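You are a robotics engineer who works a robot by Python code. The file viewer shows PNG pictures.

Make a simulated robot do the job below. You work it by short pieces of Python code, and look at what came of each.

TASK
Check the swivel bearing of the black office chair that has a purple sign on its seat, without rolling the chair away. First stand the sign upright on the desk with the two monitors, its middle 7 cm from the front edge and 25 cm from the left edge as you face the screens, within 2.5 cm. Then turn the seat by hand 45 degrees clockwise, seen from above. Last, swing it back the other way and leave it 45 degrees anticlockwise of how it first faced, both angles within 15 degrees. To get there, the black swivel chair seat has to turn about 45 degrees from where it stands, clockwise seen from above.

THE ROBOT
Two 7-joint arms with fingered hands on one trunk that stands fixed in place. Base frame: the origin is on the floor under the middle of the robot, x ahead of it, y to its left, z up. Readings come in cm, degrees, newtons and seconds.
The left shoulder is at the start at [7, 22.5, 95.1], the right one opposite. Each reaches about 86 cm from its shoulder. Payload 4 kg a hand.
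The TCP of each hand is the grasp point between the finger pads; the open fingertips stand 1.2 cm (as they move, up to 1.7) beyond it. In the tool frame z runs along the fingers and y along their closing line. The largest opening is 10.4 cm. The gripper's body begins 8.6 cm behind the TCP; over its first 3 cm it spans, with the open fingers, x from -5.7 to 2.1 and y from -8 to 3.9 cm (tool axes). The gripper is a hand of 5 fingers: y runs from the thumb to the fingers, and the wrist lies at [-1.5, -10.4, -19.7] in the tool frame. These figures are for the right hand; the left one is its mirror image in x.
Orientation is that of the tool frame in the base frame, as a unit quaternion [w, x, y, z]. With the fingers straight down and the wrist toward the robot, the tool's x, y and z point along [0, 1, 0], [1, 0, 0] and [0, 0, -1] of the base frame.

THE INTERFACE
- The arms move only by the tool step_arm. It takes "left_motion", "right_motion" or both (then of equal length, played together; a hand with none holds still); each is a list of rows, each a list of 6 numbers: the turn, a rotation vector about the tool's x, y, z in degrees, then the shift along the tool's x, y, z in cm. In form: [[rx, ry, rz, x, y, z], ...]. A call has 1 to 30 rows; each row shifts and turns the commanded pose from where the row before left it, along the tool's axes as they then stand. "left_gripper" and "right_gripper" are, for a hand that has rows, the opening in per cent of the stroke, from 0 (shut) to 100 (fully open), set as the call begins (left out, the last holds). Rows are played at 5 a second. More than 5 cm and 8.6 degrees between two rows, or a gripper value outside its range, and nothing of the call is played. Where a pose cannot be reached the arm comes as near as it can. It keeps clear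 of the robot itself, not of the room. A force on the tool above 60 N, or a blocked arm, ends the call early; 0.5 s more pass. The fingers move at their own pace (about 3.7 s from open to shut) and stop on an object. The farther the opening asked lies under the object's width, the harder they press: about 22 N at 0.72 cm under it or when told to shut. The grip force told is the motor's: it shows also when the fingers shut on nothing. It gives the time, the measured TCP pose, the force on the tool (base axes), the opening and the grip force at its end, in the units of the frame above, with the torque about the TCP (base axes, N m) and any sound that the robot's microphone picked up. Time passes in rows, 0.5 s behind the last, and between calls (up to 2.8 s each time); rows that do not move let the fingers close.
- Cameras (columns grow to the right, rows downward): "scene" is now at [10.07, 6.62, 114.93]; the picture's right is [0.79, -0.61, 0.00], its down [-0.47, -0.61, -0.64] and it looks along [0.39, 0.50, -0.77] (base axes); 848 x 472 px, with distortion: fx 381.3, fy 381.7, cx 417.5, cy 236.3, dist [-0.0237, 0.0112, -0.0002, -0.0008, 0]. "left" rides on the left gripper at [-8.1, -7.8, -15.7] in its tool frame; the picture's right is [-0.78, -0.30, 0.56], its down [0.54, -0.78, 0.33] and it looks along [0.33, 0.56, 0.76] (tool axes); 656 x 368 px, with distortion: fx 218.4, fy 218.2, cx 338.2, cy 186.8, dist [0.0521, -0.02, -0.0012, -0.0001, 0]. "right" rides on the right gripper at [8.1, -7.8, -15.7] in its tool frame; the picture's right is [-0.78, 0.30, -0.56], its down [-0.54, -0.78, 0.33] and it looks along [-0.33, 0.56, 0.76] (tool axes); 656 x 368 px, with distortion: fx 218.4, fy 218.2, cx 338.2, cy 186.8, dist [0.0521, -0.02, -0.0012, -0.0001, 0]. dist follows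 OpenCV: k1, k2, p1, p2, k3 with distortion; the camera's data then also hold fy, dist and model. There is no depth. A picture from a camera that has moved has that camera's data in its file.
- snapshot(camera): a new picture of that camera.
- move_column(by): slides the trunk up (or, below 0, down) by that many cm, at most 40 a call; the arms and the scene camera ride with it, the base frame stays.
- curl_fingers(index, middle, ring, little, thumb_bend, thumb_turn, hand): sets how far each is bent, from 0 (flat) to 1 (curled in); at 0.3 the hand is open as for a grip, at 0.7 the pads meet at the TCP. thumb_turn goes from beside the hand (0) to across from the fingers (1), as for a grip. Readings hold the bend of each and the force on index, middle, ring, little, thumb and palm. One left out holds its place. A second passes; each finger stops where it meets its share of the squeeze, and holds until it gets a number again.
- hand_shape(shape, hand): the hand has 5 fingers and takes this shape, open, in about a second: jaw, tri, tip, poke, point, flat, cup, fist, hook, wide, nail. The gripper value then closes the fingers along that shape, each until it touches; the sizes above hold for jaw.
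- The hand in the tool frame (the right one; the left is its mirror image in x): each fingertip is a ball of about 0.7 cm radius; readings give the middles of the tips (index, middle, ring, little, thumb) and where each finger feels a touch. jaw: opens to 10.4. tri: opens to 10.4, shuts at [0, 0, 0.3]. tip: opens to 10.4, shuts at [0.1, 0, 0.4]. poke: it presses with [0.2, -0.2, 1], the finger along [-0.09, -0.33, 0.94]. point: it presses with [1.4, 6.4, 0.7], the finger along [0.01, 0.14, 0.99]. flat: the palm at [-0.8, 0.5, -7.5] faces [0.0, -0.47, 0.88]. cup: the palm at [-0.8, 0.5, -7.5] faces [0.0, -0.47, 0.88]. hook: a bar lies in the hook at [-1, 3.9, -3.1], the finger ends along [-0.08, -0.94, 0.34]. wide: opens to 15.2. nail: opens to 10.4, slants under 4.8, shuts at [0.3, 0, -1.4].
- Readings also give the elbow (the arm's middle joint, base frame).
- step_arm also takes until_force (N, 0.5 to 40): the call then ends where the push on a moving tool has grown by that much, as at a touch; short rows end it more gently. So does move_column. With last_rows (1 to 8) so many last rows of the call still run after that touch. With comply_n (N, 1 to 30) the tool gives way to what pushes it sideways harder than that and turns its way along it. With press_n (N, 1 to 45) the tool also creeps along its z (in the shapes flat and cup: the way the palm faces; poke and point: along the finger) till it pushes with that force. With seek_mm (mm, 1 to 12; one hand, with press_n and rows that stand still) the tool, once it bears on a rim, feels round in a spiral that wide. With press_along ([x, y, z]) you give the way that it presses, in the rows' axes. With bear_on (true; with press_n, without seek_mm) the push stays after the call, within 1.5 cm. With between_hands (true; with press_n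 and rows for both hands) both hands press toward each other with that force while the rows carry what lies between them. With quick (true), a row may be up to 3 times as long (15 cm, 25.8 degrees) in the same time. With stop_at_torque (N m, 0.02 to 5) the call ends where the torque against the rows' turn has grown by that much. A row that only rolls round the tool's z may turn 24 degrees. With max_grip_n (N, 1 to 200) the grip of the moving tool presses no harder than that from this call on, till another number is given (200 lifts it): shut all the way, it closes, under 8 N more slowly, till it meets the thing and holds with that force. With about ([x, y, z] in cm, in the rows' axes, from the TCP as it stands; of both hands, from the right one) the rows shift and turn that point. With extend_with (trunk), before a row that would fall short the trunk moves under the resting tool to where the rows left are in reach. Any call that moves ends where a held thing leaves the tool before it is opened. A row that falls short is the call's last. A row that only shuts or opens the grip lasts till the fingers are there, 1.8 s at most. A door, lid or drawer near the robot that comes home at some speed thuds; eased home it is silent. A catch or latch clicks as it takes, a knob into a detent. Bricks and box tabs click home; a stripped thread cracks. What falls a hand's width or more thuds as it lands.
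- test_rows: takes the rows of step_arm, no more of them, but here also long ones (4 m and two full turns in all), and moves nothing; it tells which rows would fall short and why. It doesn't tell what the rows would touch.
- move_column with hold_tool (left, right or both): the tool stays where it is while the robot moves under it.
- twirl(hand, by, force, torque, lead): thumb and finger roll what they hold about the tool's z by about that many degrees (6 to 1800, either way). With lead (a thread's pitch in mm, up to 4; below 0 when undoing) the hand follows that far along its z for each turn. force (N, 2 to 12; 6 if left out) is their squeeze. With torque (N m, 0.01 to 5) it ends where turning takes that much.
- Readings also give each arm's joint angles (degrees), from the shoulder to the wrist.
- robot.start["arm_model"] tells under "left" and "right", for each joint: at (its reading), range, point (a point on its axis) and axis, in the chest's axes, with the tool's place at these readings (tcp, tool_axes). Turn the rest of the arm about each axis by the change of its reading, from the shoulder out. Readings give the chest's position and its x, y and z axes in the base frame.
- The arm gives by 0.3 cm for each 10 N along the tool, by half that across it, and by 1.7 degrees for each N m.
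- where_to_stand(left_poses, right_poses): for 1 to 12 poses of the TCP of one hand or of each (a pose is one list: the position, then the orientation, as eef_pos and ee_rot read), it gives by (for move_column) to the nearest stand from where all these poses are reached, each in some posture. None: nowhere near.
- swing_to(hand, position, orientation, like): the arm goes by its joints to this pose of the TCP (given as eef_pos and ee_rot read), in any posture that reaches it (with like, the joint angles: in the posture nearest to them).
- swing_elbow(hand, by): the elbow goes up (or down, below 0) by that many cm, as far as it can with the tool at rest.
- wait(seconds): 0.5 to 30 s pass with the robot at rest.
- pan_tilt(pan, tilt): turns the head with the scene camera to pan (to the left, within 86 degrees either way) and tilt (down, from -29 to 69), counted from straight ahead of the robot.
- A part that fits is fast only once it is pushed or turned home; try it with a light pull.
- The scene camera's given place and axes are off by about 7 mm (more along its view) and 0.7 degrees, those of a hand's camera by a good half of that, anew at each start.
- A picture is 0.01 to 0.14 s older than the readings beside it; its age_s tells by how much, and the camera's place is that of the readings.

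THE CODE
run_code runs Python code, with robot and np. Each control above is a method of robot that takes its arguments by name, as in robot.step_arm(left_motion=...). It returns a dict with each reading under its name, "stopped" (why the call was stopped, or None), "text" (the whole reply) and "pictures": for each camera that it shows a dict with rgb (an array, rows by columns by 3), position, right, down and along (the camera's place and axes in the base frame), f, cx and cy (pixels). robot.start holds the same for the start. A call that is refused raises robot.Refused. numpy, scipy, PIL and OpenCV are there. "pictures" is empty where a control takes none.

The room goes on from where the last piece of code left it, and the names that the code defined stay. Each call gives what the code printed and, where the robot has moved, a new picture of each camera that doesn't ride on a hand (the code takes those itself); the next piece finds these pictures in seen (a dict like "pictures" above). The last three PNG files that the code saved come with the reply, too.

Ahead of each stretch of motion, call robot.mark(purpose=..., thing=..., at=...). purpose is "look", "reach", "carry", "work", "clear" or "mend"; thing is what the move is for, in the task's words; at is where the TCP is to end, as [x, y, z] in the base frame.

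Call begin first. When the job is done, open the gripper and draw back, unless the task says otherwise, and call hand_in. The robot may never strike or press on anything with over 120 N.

Request:
begin()

```text
The code runs in /workdir/runs/start0.
time_s: 0.0
left_eef_pos: [35.13, 45.19, 101.43]
left_ee_rot: [-0.001, 0.707, 0.707, 0.0]
left_contact_force: [-0.5, 0.4, -0.2]
left_torque: [0.01, 0.01, -0.01]
left_grip_width: 10.34
left_grasp_force: 0.0
left_shape: jaw
left_bend: [0.3, 0.3, 0.3, 0.3, 0.3, 0.97]
left_finger forces: [0.1, 0.1, 0.0, 0.0, 0.0, 0.1]
left_fingertips: [[-0.59, 5.8, 0.24], [1.09, 5.9, 0.38], [2.82, 6.0, 0.04], [4.3, 5.76, -1.97], [-0.01, -5.97, 0.2]]
left_joint angles: [14.1, 89.5, 42.0, 110.6, 96.6, -108.0, 21.4]
left_elbow: [8.46, 55.64, 96.35]
right_eef_pos: [60.77, 5.66, 104.55]
right_ee_rot: [-0.001, 0.707, 0.707, -0.001]
right_contact_force: [-0.3, -0.7, -0.6]
right_torque: [-0.04, 0.0, 0.02]
right_grip_width: 10.37
right_grasp_force: 0.1
right_shape: jaw
right_bend: [0.3, 0.3, 0.3, 0.3, 0.3, 0.97]
right_finger forces: [0.1, 0.0, 0.1, 0.0, 0.0, 0.0]
right_fingertips: [[0.67, 5.79, 0.23], [-1.12, 5.85, 0.41], [-2.77, 5.81, -0.06], [-4.3, 5.71, -1.92], [0.01, -5.86, 0.22]]
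right_joint angles: [101.4, -10.9, -40.5, 55.0, 34.3, -111.3, 42.6]
right_elbow: [38.34, -14.8, 103.24]
trunk travel left (down, up): [-44.6, 49.4]
chest position: [-0.01, 0.08, 94.99]
chest axes: [[1.0, 0.0, -0.0001], [0.0, 1.0, -0.0003], [0.0001, 0.0003, 1.0]]
head pan, tilt: [52.5, 50.5]
at 0 s; pictures: scene
```

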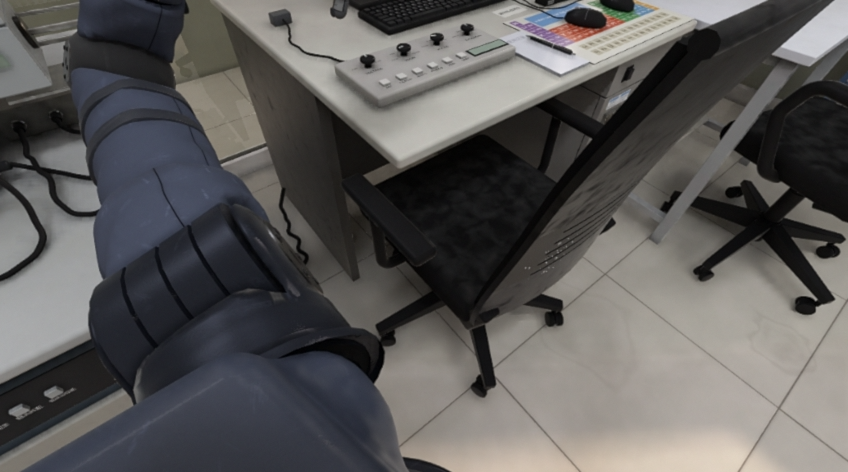

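```python
from PIL import Image
import cv2, json
print(robot.start.keys())
print(robot.start['arm_model'])
def save(p,name,scale=1):
    im=Image.fromarray(p['rgb'])
    if scale!=1: im=im.resize((int(im.width*scale),int(im.height*scale)),Image.LANCZOS)
    im.save(name)
for c in ['left','right']:
    r=robot.snapshot(camera=c)
    p=r['pictures'][c]
    print({k:v for k,v in p.items() if k!='rgb'})
    save(p,c+'.png',2)
p=robot.start['pictures']['scene']
print({k:v for k,v in p.items() if k!='rgb'})
save(p,'scene.png',2)
```

```text
dict_keys(['stopped', 'text', 'time_s', 'left_eef_pos', 'left_ee_rot', 'left_contact_force', 'left_torque', 'left_grip_width', 'left_grasp_force', 'left_shape', 'left_bend', 'left_finger forces', 'left_fingertips', 'left_joint angles', 'left_elbow', 'right_eef_pos', 'right_ee_rot', 'right_contact_force', 'right_torque', 'right_grip_width', 'right_grasp_force', 'right_shape', 'right_bend', 'right_finger forces', 'right_fingertips', 'right_joint angles', 'right_elbow', 'trunk travel left (down, up)', 'chest position', 'chest axes', 'head pan, tilt', 'pictures', 'arm_model'])
{'left': {'at': [14.13, 89.54, 42.02, 110.59, 96.59, -108.04, 21.39], 'range': [[-66.0, 170.0], [-23.0, 147.0], [-147.0, 147.0], [2.0, 144.0], [-164.0, 164.0], [-115.0, 115.0], [-172.0, 172.0]], 'point': [[6.99, 15.48, 0.01], [6.99, 22.48, 0.01], [7.01, 32.38, -0.06], [8.17, 55.49, 1.42], [13.73, 53.92, 9.73], [24.7, 46.61, 26.18], [28.01, 46.61, 21.79]], 'axis': [[0.0, -1.0, -0.0003], [0.9697, -0.0001, 0.2442], [-0.002, -1.0, 0.0076], [0.8305, -0.0059, -0.5569], [-0.5207, 0.3468, -0.7801], [-0.2917, -0.931, -0.2192], [-0.6017, 0.0005, 0.7987]], 'slides': [False, False, False, False, False, False, False], 'tcp': [35.14, 45.1, 6.45], 'tool_axes': [[0.0005, 1.0, -0.0002],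 [1.0, -0.0005, -0.0001], [-0.0001, -0.0002, -1.0]]}, 'right': {'at': [101.43, -10.86, -40.54, 55.04, 34.33, -111.25, 42.63], 'range': [[-66.0, 170.0], [-23.0, 147.0], [-147.0, 147.0], [2.0, 144.0], [-164.0, 164.0], [-115.0, 115.0], [-172.0, 172.0]], 'point': [[6.99, -15.52, 0.0], [6.99, -22.52, 0.0], [16.52, -20.66, 1.93], [38.21, -15.03, 7.87], [43.37, -9.2, 14.33], [50.32, 4.1, 29.14], [53.62, 4.11, 24.74]], 'axis': [[0.0, -1.0, -0.0003], [0.1983, 0.0002, -0.9801], [0.9626, 0.1884, 0.1948], [0.0114, -0.7465, 0.6652], [0.3296, 0.6309, 0.7024], [0.5419, -0.7356, 0.4065], [0.6011, 0.0011, -0.7992]], 'slides': [False, False, False, False, False, False, False], 'tcp': [60.74, 5.63, 9.41], 'tool_axes': [[-0.0009, 1.0, 0.0007], [1.0, 0.0009, -0.0009], [-0.0009, 0.0007, -1.0]]}}
{'position': array([ 27.28,  36.99, 117.27]), 'right': array([-0.2965, -0.7765, -0.556 ]), 'down': array([-0.7768,  0.5348, -0.3325]), 'along': array([ 0.5556,  0.3333, -0.7617]), 'f': 218.4, 'cx': 338.2, 'cy': 186.8, 'fy': 218.2, 'dist': array([ 0.0521, -0.02  , -0.0012, -0.0001,  0.    ]), 'model': 'radial', 'age_s': 0.094}
{'position': array([ 52.98,  13.7 , 120.16]), 'right': array([ 0.2962, -0.776 ,  0.5569]), 'down': array([-0.7771, -0.5348, -0.3319]), 'along': array([ 0.5554, -0.3344, -0.7614]), 'f': 218.4, 'cx': 338.2, 'cy': 186.8, 'fy': 218.2, 'dist': array([ 0.0521, -0.02  , -0.0012, -0.0001,  0.    ]), 'model': 'radial', 'age_s': 0.086}
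{'position': array([ 10.07,   6.62, 114.93]), 'right': array([ 0.7936, -0.6084,  0.    ]), 'down': array([-0.4695, -0.6125, -0.6359]), 'along': array([ 0.387 ,  0.5047, -0.7717]), 'f': 381.3, 'cx': 417.5, 'cy': 236.3, 'fy': 381.7, 'dist': array([-0.0237,  0.0112, -0.0002, -0.0008,  0.    ]), 'model': 'radial', 'age_s': 0.091}
at 0 s; pictures: left.png, right.png, scene.png
```

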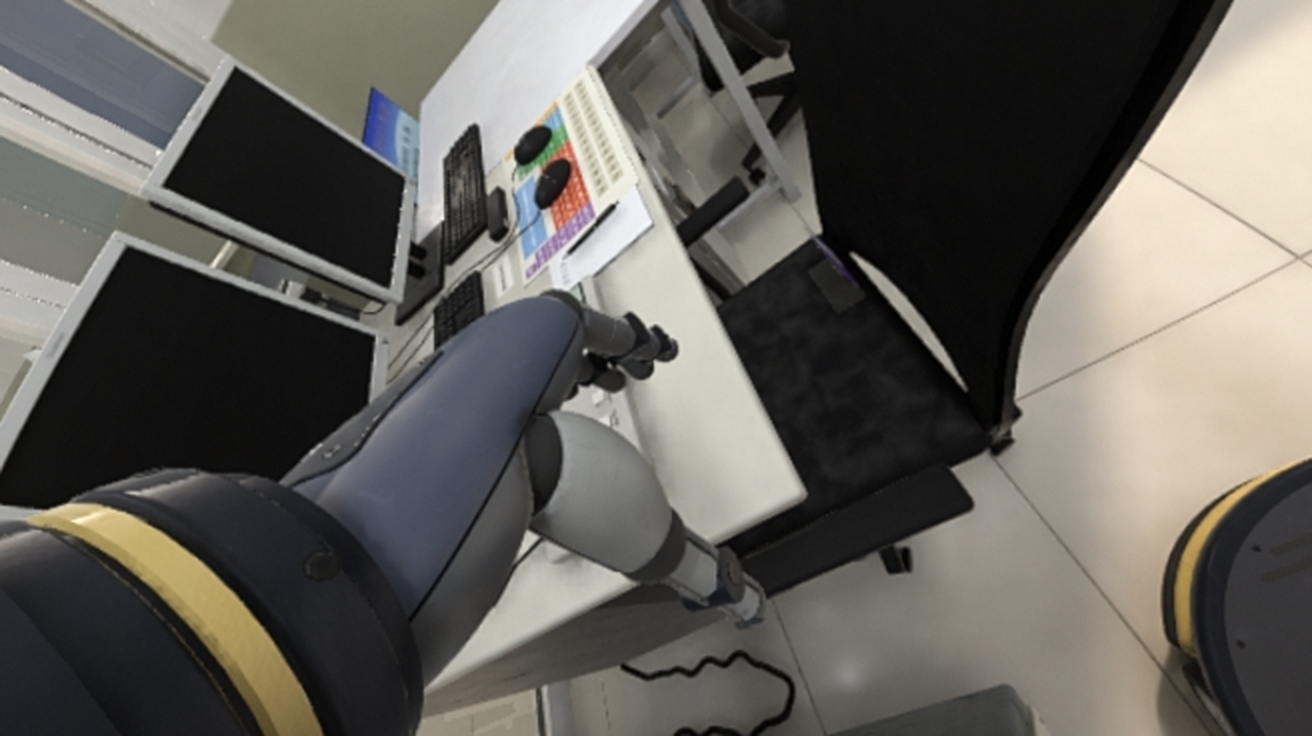

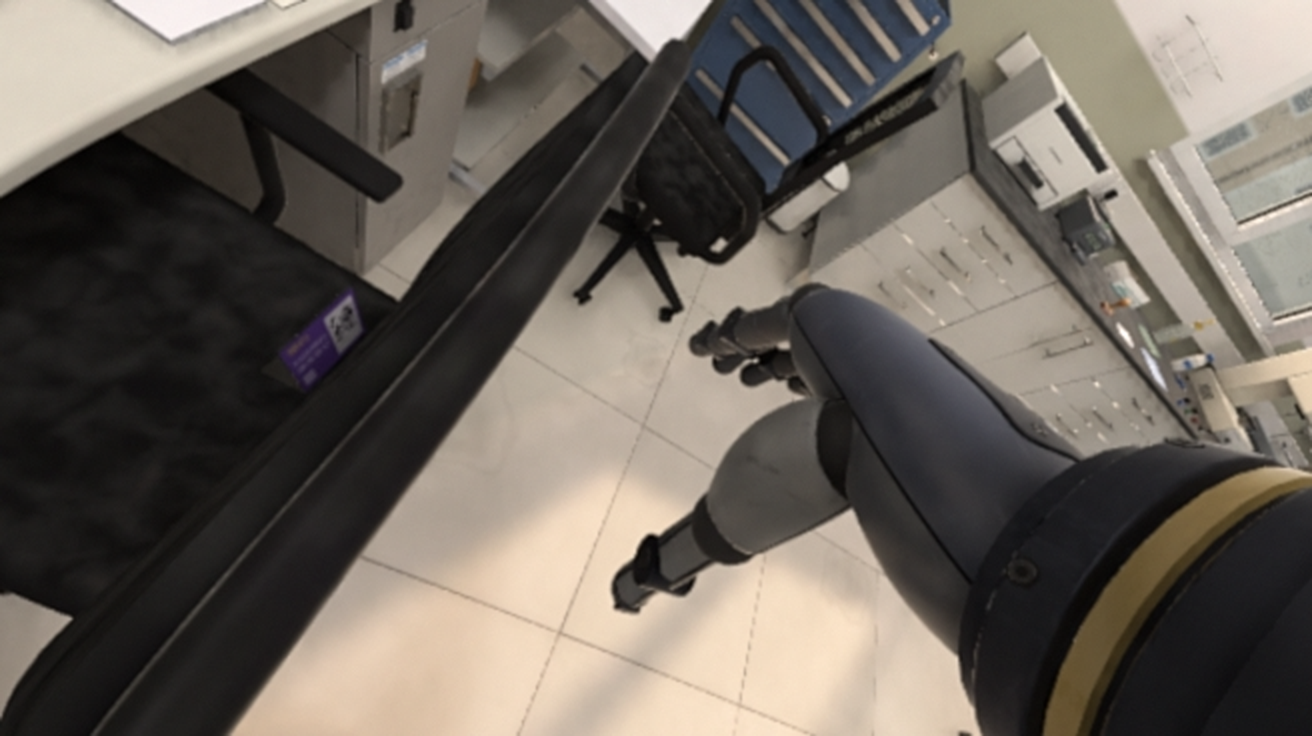

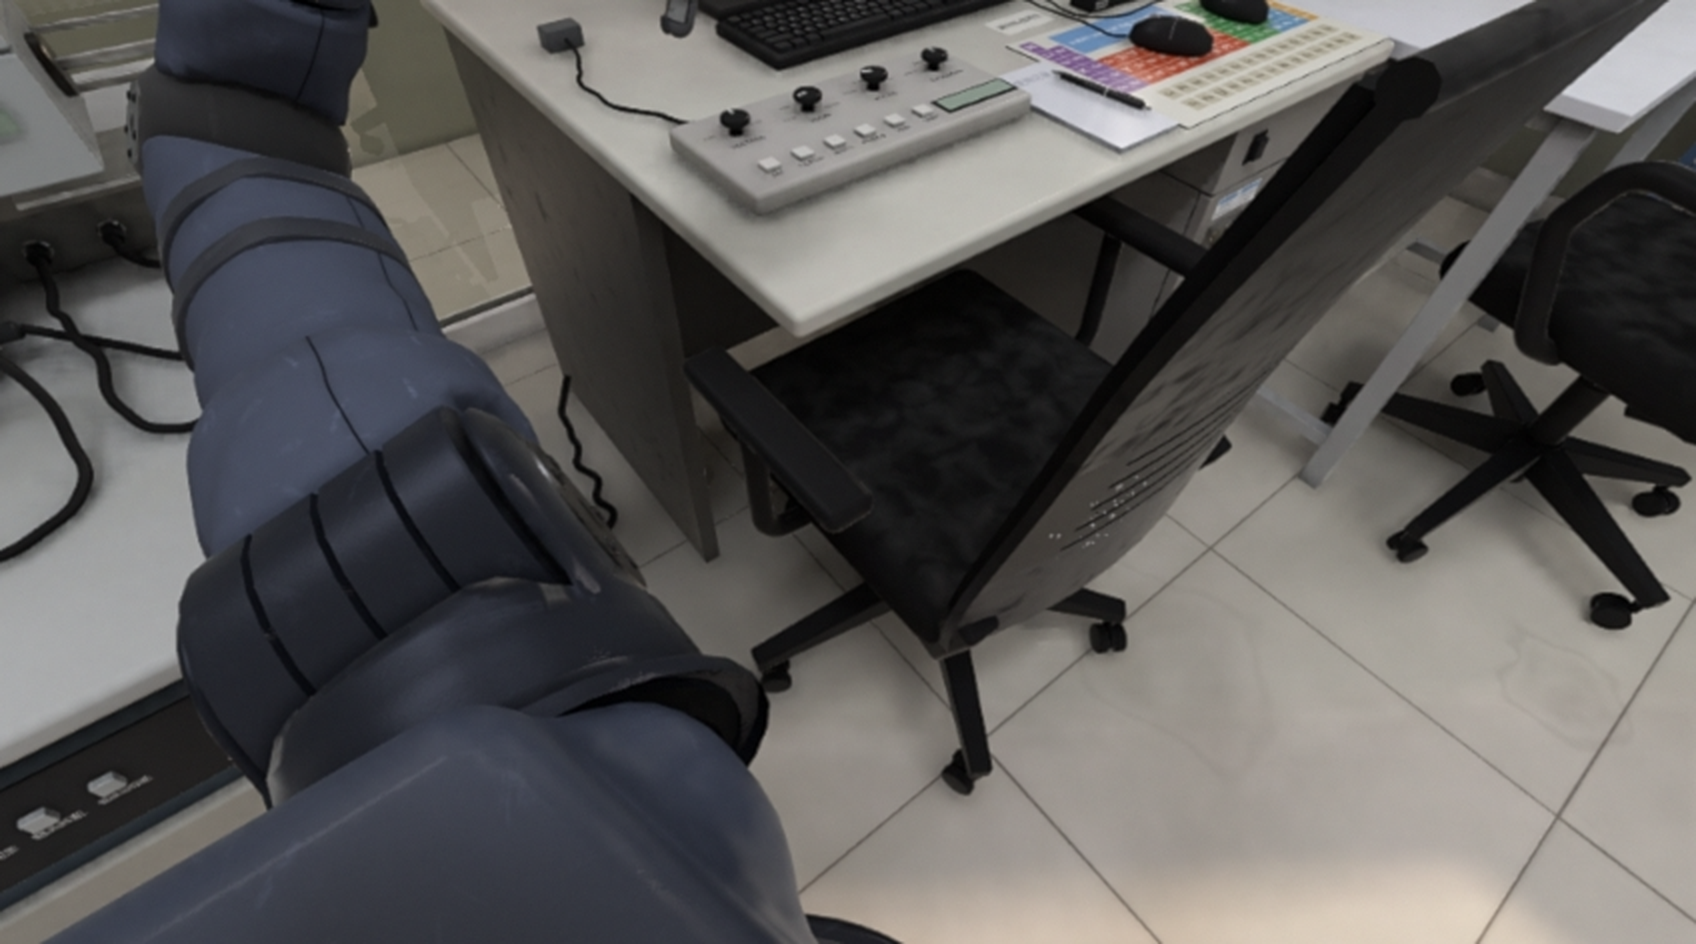

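```python
from scipy.spatial.transform import Rotation as Rot
P={'s0':robot.start['pictures']['scene']}
def avgsnap(c,n=4):
    ps=[robot.snapshot(camera=c)['pictures'][c] for i in range(n)]
    p=dict(ps[0]); p['rgb']=np.mean([q['rgb'].astype(float) for q in ps],0).round().astype(np.uint8)
    return p
P['l0']=avgsnap('left');P['r0']=avgsnap('right');P['s0']=avgsnap('scene')
def K(p): return np.array([[p['f'],0,p['cx']],[0,p['fy'],p['cy']],[0,0,1.]])
def Rc(p): return np.array([p['right'],p['down'],p['along']]).T
def ray(p,u,v):
    x=cv2.undistortPoints(np.array([[[u,v]]],float),K(p),np.array(p['dist'],float))[0,0]
    d=Rc(p)@np.array([x[0],x[1],1]); return np.array(p['position'],float),d/np.linalg.norm(d)
def onz(p,u,v,z):
    o,d=ray(p,u,v); return o+d*(z-o[2])/d[2]
def proj(p,X):
    X=np.atleast_2d(np.array(X,float)); Y=(X-p['position'])@Rc(p)
    return cv2.projectPoints(Y,np.zeros(3),np.zeros(3),K(p),np.array(p['dist'],float))[0][:,0]
def tri(*obs):
    A=np.zeros((3,3));b=np.zeros(3);rs=[]
    for p,u,v in obs:
        o,d=ray(p,u,v);M=np.eye(3)-np.outer(d,d);A+=M;b+=M@o;rs.append((o,M))
    X=np.linalg.solve(A,b); return X.round(2),[round(float(np.linalg.norm(M@(X-o))),2) for o,M in rs]
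from PIL import ImageDraw
def crop(p,box,name,s=6,gamma=1.0,grid=10,pts=None):
    a=p['rgb'].astype(float)/255
    a=(a**gamma*255).clip(0,255).astype(np.uint8)
    x0,y0,x1,y1=box
    im=Image.fromarray(a).crop(box).resize(((x1-x0)*s,(y1-y0)*s),Image.BICUBIC)
    d=ImageDraw.Draw(im)
    for x in range((x0//grid+1)*grid,x1,grid):
        X=(x-x0+.5)*s; d.line([X,0,X,8],fill=(255,255,0)); d.text((X-8,10),str(x),fill=(255,255,0))
        for y in range((y0//grid+1)*grid,y1,grid):
            Y=(y-y0+.5)*s; d.point((X,Y),fill=(255,255,0))
    for y in range((y0//grid+1)*grid,y1,grid):
        Y=(y-y0+.5)*s; d.line([0,Y,8,Y],fill=(255,255,0)); d.text((10,Y-5),str(y),fill=(255,255,0))
    if pts is not None:
        for u,v in proj(p,pts):
            X=(u-x0+.5)*s;Y=(v-y0+.5)*s; d.ellipse([X-2,Y-2,X+2,Y+2],outline=(255,0,0))
    im.save(name)
crop(P['l0'],(380,100,460,180),'a.png',12,0.5)
crop(P['r0'],(120,130,210,210),'b.png',12,0.5)
crop(P['s0'],(320,0,848,410),'c.png',3,0.55,20)
```

```text
at 0 s; pictures: a.png, b.png, c.png
```

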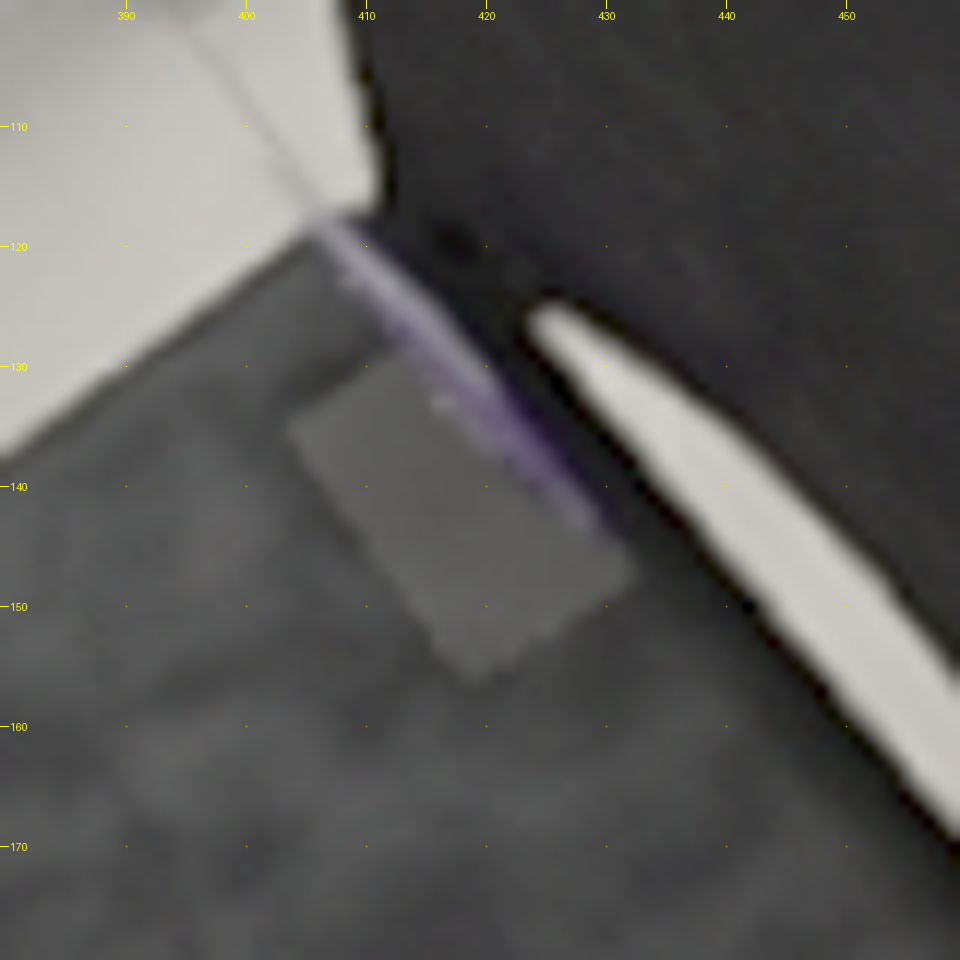

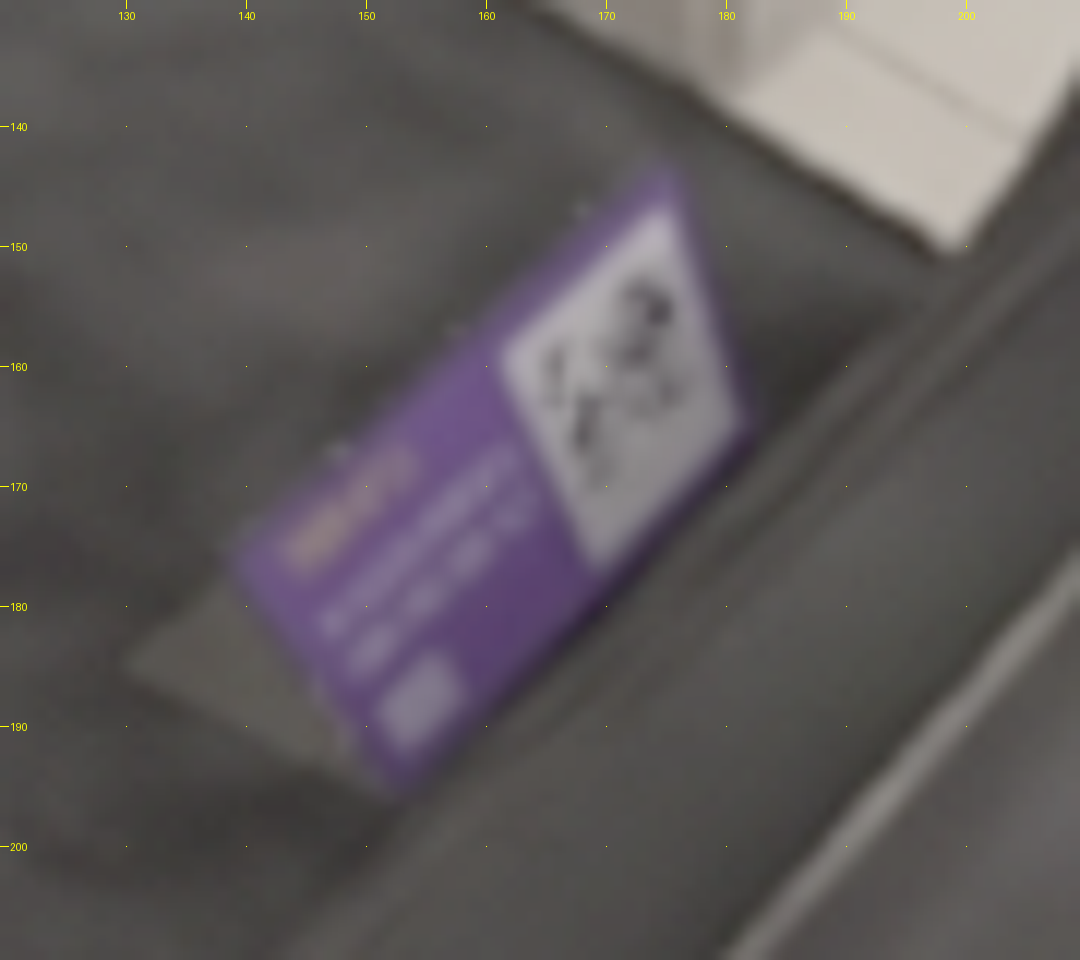

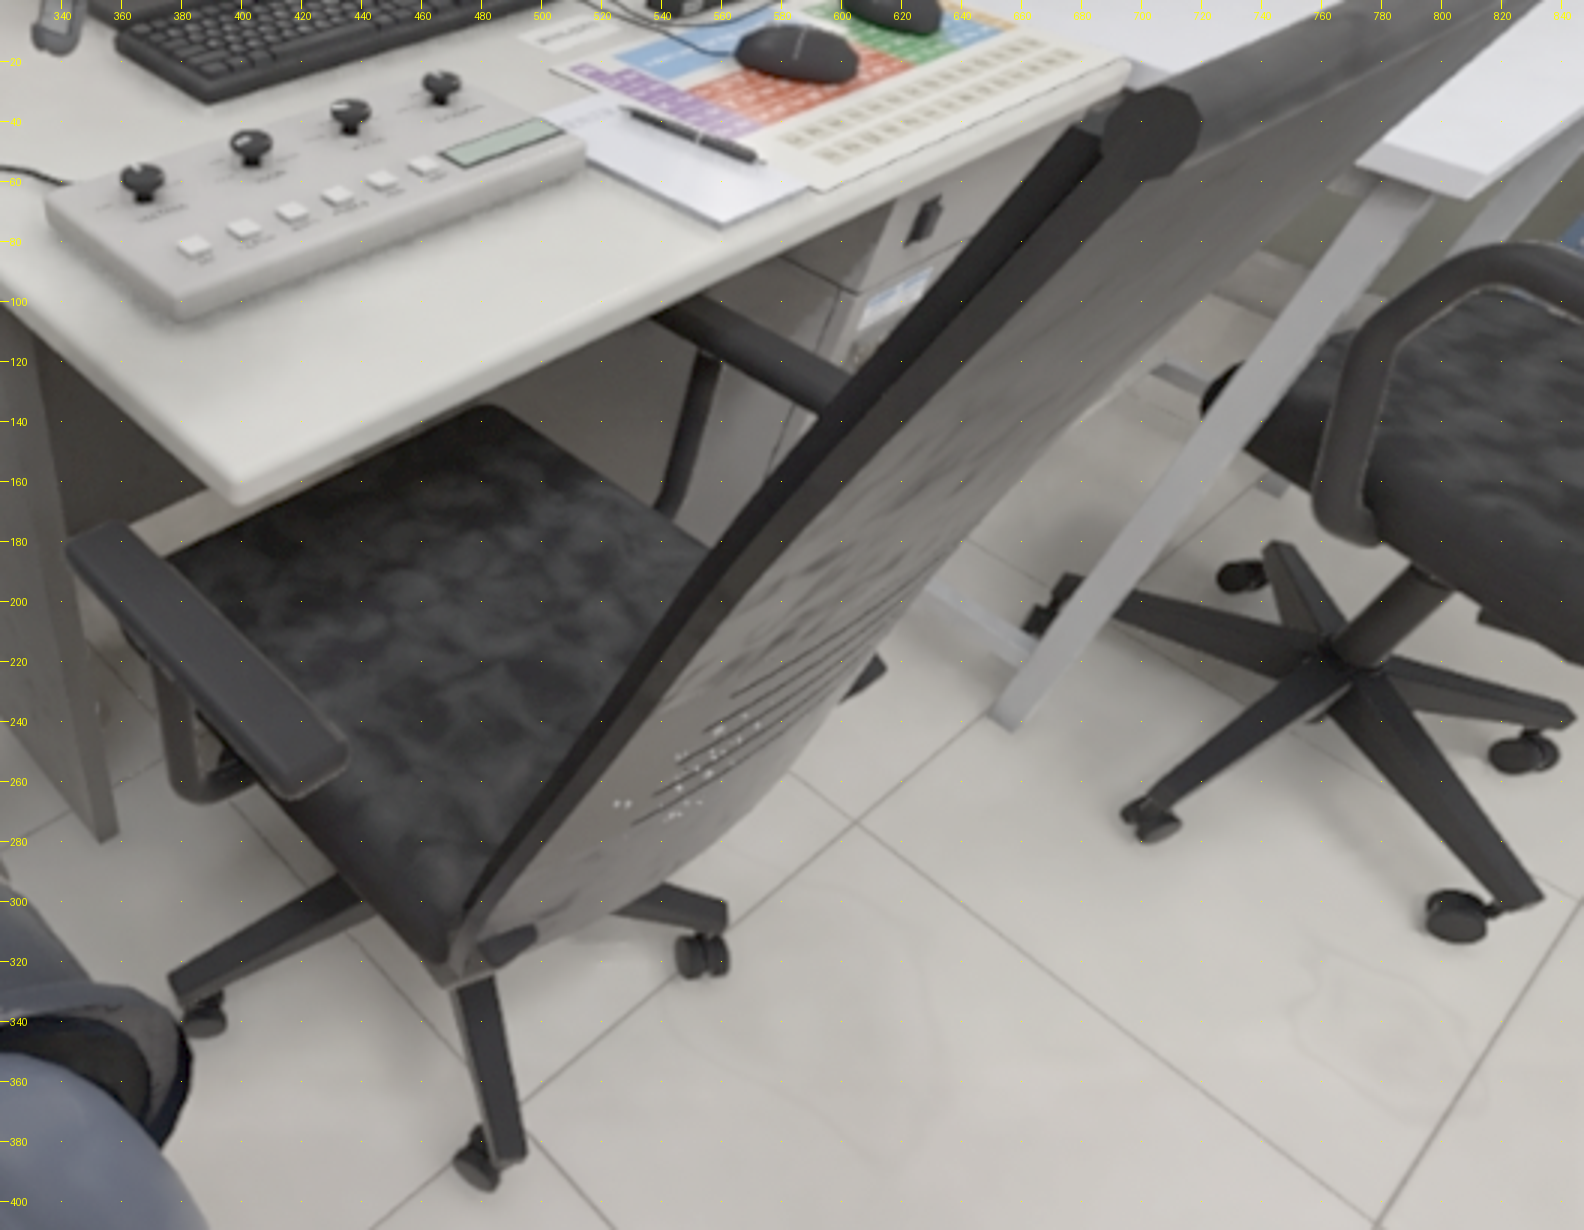

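```python
crop(P['l0'],(260,0,630,320),'a.png',4,0.55,20)
crop(P['r0'],(0,0,370,368),'b.png',4,0.55,20)
crop(P['s0'],(180,0,480,200),'c.png',5,1.0,20)
```

```text
at 0 s; pictures: a.png, b.png, c.png
```

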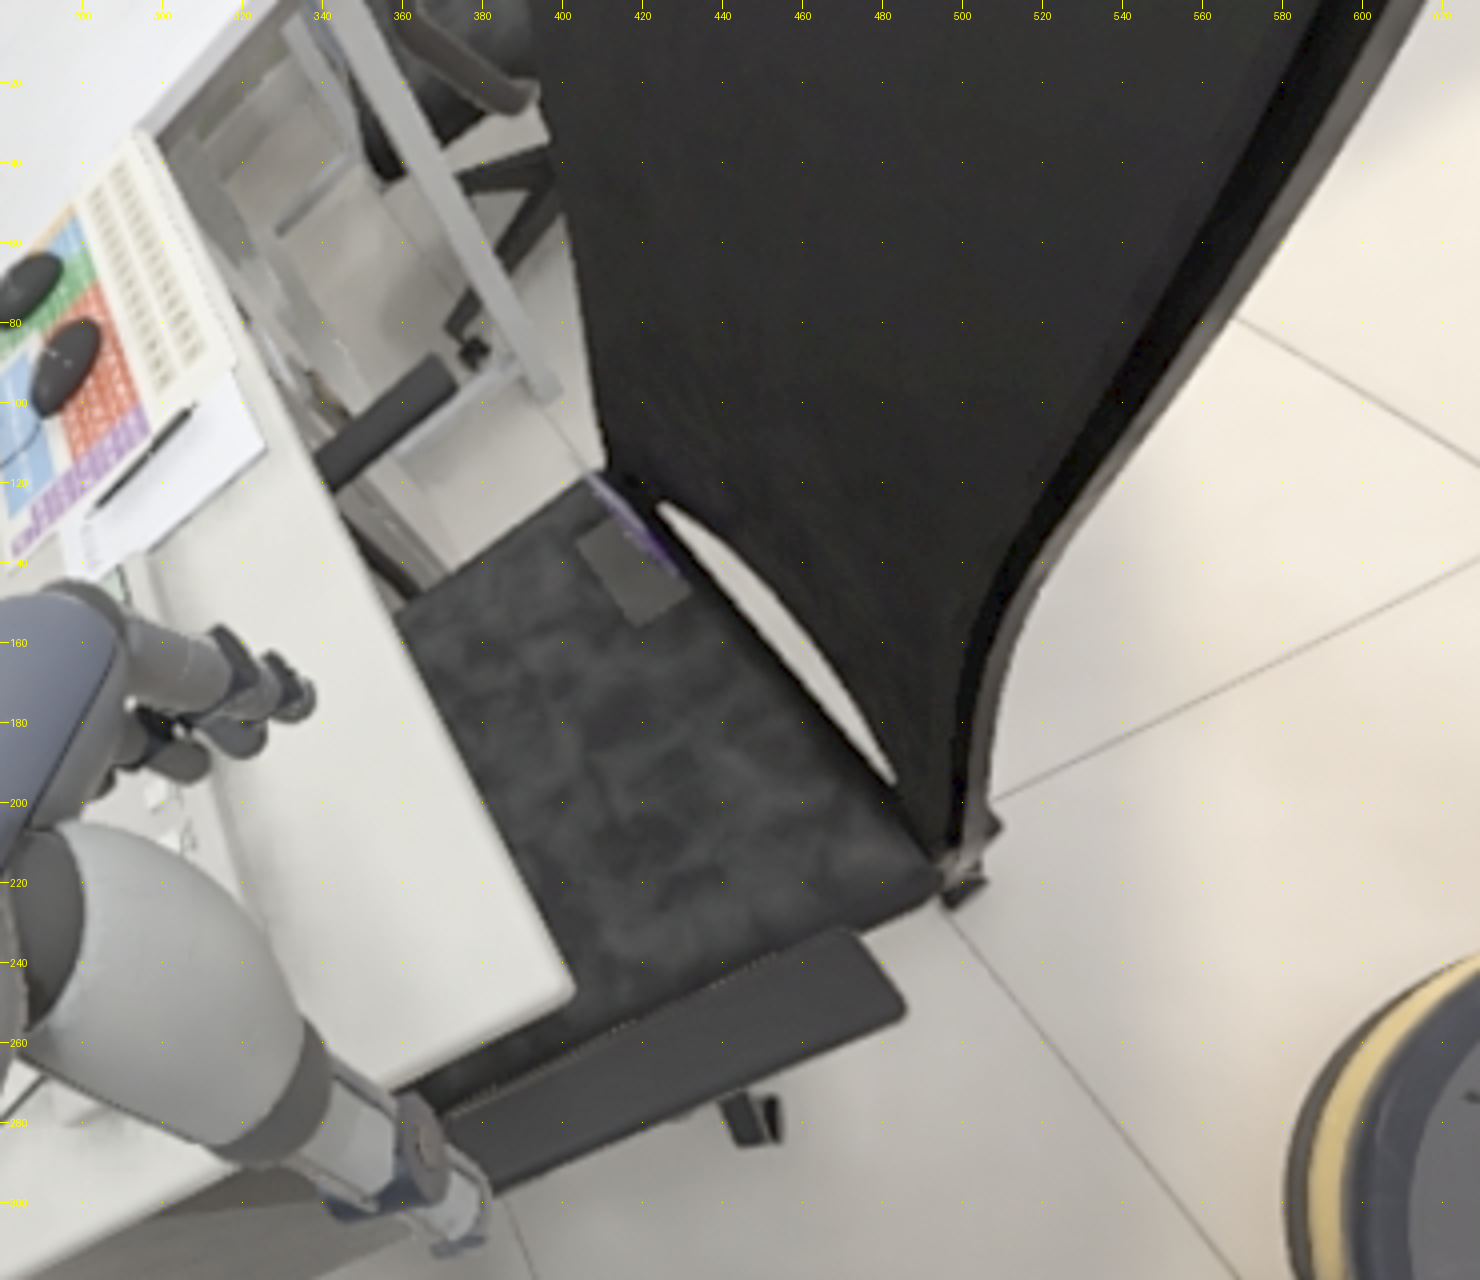

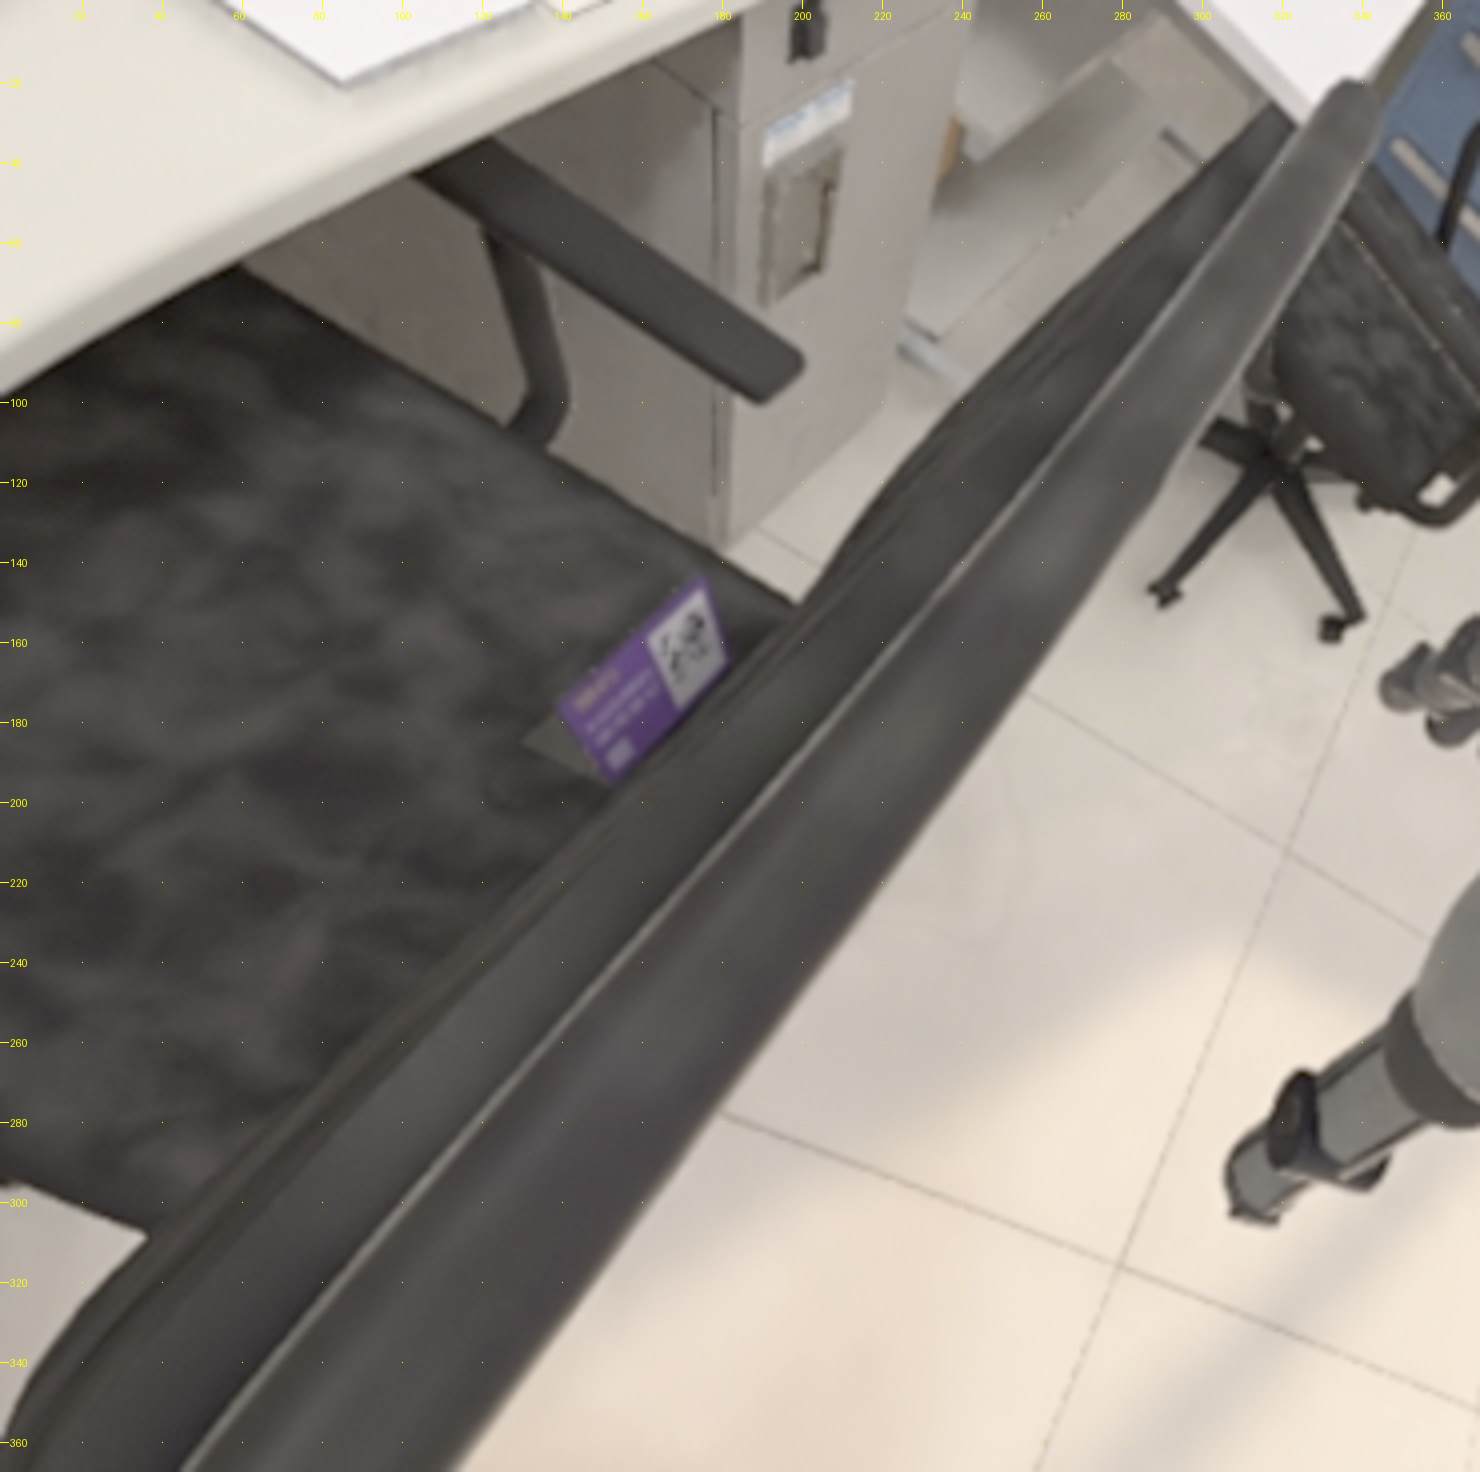

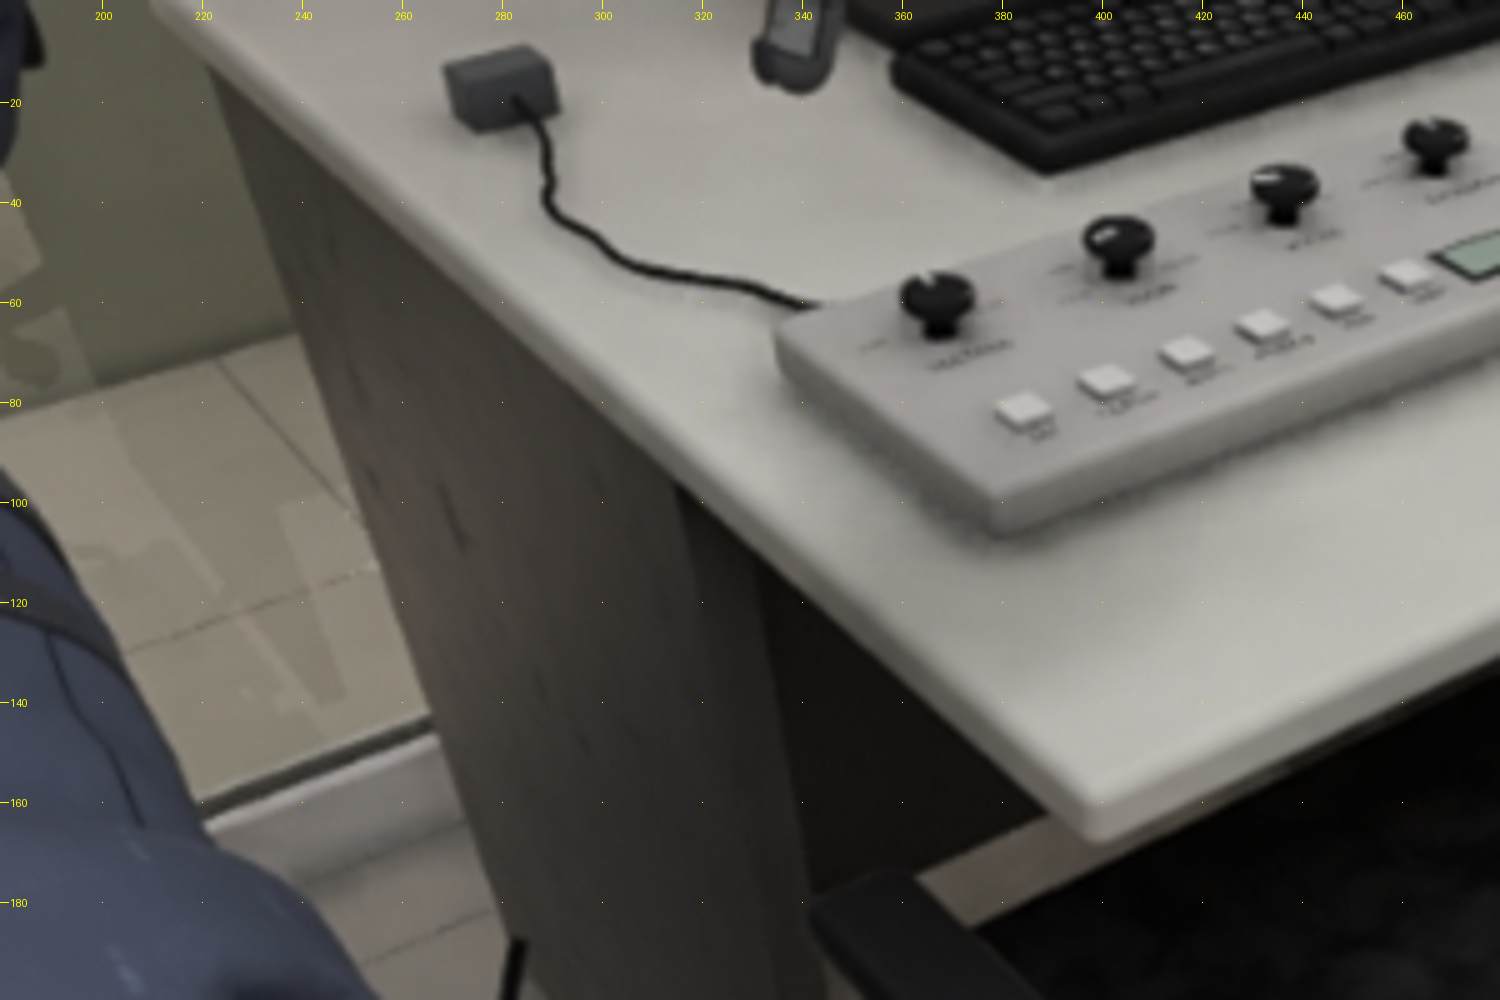

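```python
s,l,r=P['s0'],P['l0'],P['r0']
np.set_printoptions(suppress=True,precision=2,linewidth=160)
T=dict(
desk_corner=[(s,399,162),(l,402.5,247)],
paper_corner=[(s,560.5,73.5),(l,325.5,110.8),(r,85.5,20)],
mat_corner=[(s,593,63),(l,317.5,90.5),(r,139,5)],
desk_far=[(s,696,21),(l,295,32)],
mouse=[(s,586,14),(l,273,89)],
foot_near=[(l,419,156.5),(r,129.5,184.5)],
sign_bot_near=[(l,432.3,147.5),(r,153,196)],
sign_top_near=[(l,429.5,143.5),(r,138,176)],
sign_top_far=[(l,406,117.5),(r,175,142.5)],
arm_r_rear=[(l,371,92),(r,196,94)],
arm_l_rear_out=[(s,416,263),(l,486,251.5)],
arm_l_rear_in=[(s,435,250),(l,472,231.5)],
back_bot_l=[(s,468,328),(l,496,222)],
leg=[(s,656,242),(l,397,100)],
floor_x=[(s,604.5,274),(l,470,170)],
castor_tip=[(s,378,329),(l,446,285)],
)
for k,v in T.items(): print(k,*tri(*v))
```

```text
desk_corner [38.03 47.85 73.99] [0.17, 0.17]
paper_corner [84.76 50.91 74.25] [1.2, 1.02, 0.29]
mat_corner [96.3  50.45 73.62] [1.32, 1.28, 0.05]
desk_far [140.01  48.38  73.99] [1.68, 1.68]
mouse [113.33  66.01  76.21] [1.57, 1.57]
foot_near [68.9  35.33 48.58] [0.34, 0.34]
sign_bot_near [69.14 30.21 48.08] [0.1, 0.1]
sign_top_near [68.41 32.05 55.34] [2.17, 2.17]
sign_top_far [80.49 32.29 56.47] [1.17, 1.17]
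arm_r_rear [93.7  36.13 62.26] [0.11, 0.11]
arm_l_rear_out [32.81 36.04 62.91] [0.4, 0.4]
arm_l_rear_in [37.03 36.01 63.24] [0.53, 0.53]
back_bot_l [41.13 28.81 40.14] [0.41, 0.41]
leg [152.42  24.    -9.42] [1.51, 1.51]
floor_x [57.58 21.68 54.41] [6.58, 6.58]
castor_tip [33.08 55.57  5.94] [0.68, 0.68]
at 0 s; pictures: none, as the robot has not moved
```

```python
robot.mark(purpose="look",thing="black office chair and desk",at=[35.1,45.2,101.4])
o=robot.pan_tilt(pan=25,tilt=33)
print(o['text'])
P['s1']=avgsnap('scene')
crop(P['s1'],(0,0,848,472),'a.png',2,0.6,40)
print({k:v for k,v in P['s1'].items() if k!='rgb'})
```

```text
time_s: 1.3
left_eef_pos: [35.13, 45.19, 101.43]
left_ee_rot: [-0.001, 0.707, 0.707, 0.0]
left_contact_force: [0.3, -0.5, -0.6]
left_torque: [-0.03, 0.01, -0.01]
left_grip_width: 10.34
left_grasp_force: 0.0
left_shape: jaw
left_bend: [0.3, 0.3, 0.3, 0.3, 0.3, 0.97]
left_finger forces: [0.0, 0.0, 0.1, 0.0, 0.1, 0.0]
left_fingertips: [[-0.59, 5.8, 0.24], [1.09, 5.9, 0.38], [2.82, 6.0, 0.04], [4.3, 5.76, -1.97], [-0.01, -5.97, 0.2]]
left_joint angles: [14.1, 89.5, 42.0, 110.6, 96.6, -108.0, 21.4]
left_elbow: [8.46, 55.64, 96.35]
right_eef_pos: [60.77, 5.66, 104.55]
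right_ee_rot: [-0.001, 0.707, 0.707, -0.001]
right_contact_force: [-0.3, -0.2, -0.2]
right_torque: [-0.02, 0.01, 0.0]
right_grip_width: 10.37
right_grasp_force: 0.0
right_shape: jaw
right_bend: [0.3, 0.3, 0.3, 0.3, 0.3, 0.97]
right_finger forces: [0.1, 0.0, 0.0, 0.0, 0.0, 0.0]
right_fingertips: [[0.67, 5.79, 0.23], [-1.12, 5.85, 0.41], [-2.77, 5.81, -0.06], [-4.3, 5.71, -1.92], [0.01, -5.86, 0.22]]
right_joint angles: [101.4, -10.9, -40.5, 55.0, 34.3, -111.3, 42.6]
right_elbow: [38.34, -14.8, 103.24]
trunk travel left (down, up): [-44.6, 49.4]
chest position: [-0.01, 0.08, 94.99]
chest axes: [[1.0, 0.0, -0.0001], [0.0, 1.0, -0.0002], [0.0001, 0.0002, 1.0]]
head pan, tilt: [24.9, 33.0]
{'position': array([ 13.89,   4.15, 117.7 ]), 'right': array([ 0.42, -0.91,  0.  ]), 'down': array([-0.49, -0.23, -0.84]), 'along': array([ 0.76,  0.35, -0.54]), 'f': 381.3, 'cx': 417.5, 'cy': 236.3, 'fy': 381.7, 'dist': array([-0.02,  0.01, -0.  , -0.  ,  0.  ]), 'model': 'radial', 'age_s': 0.107}
at 1 s; pictures: scene, a.png
```

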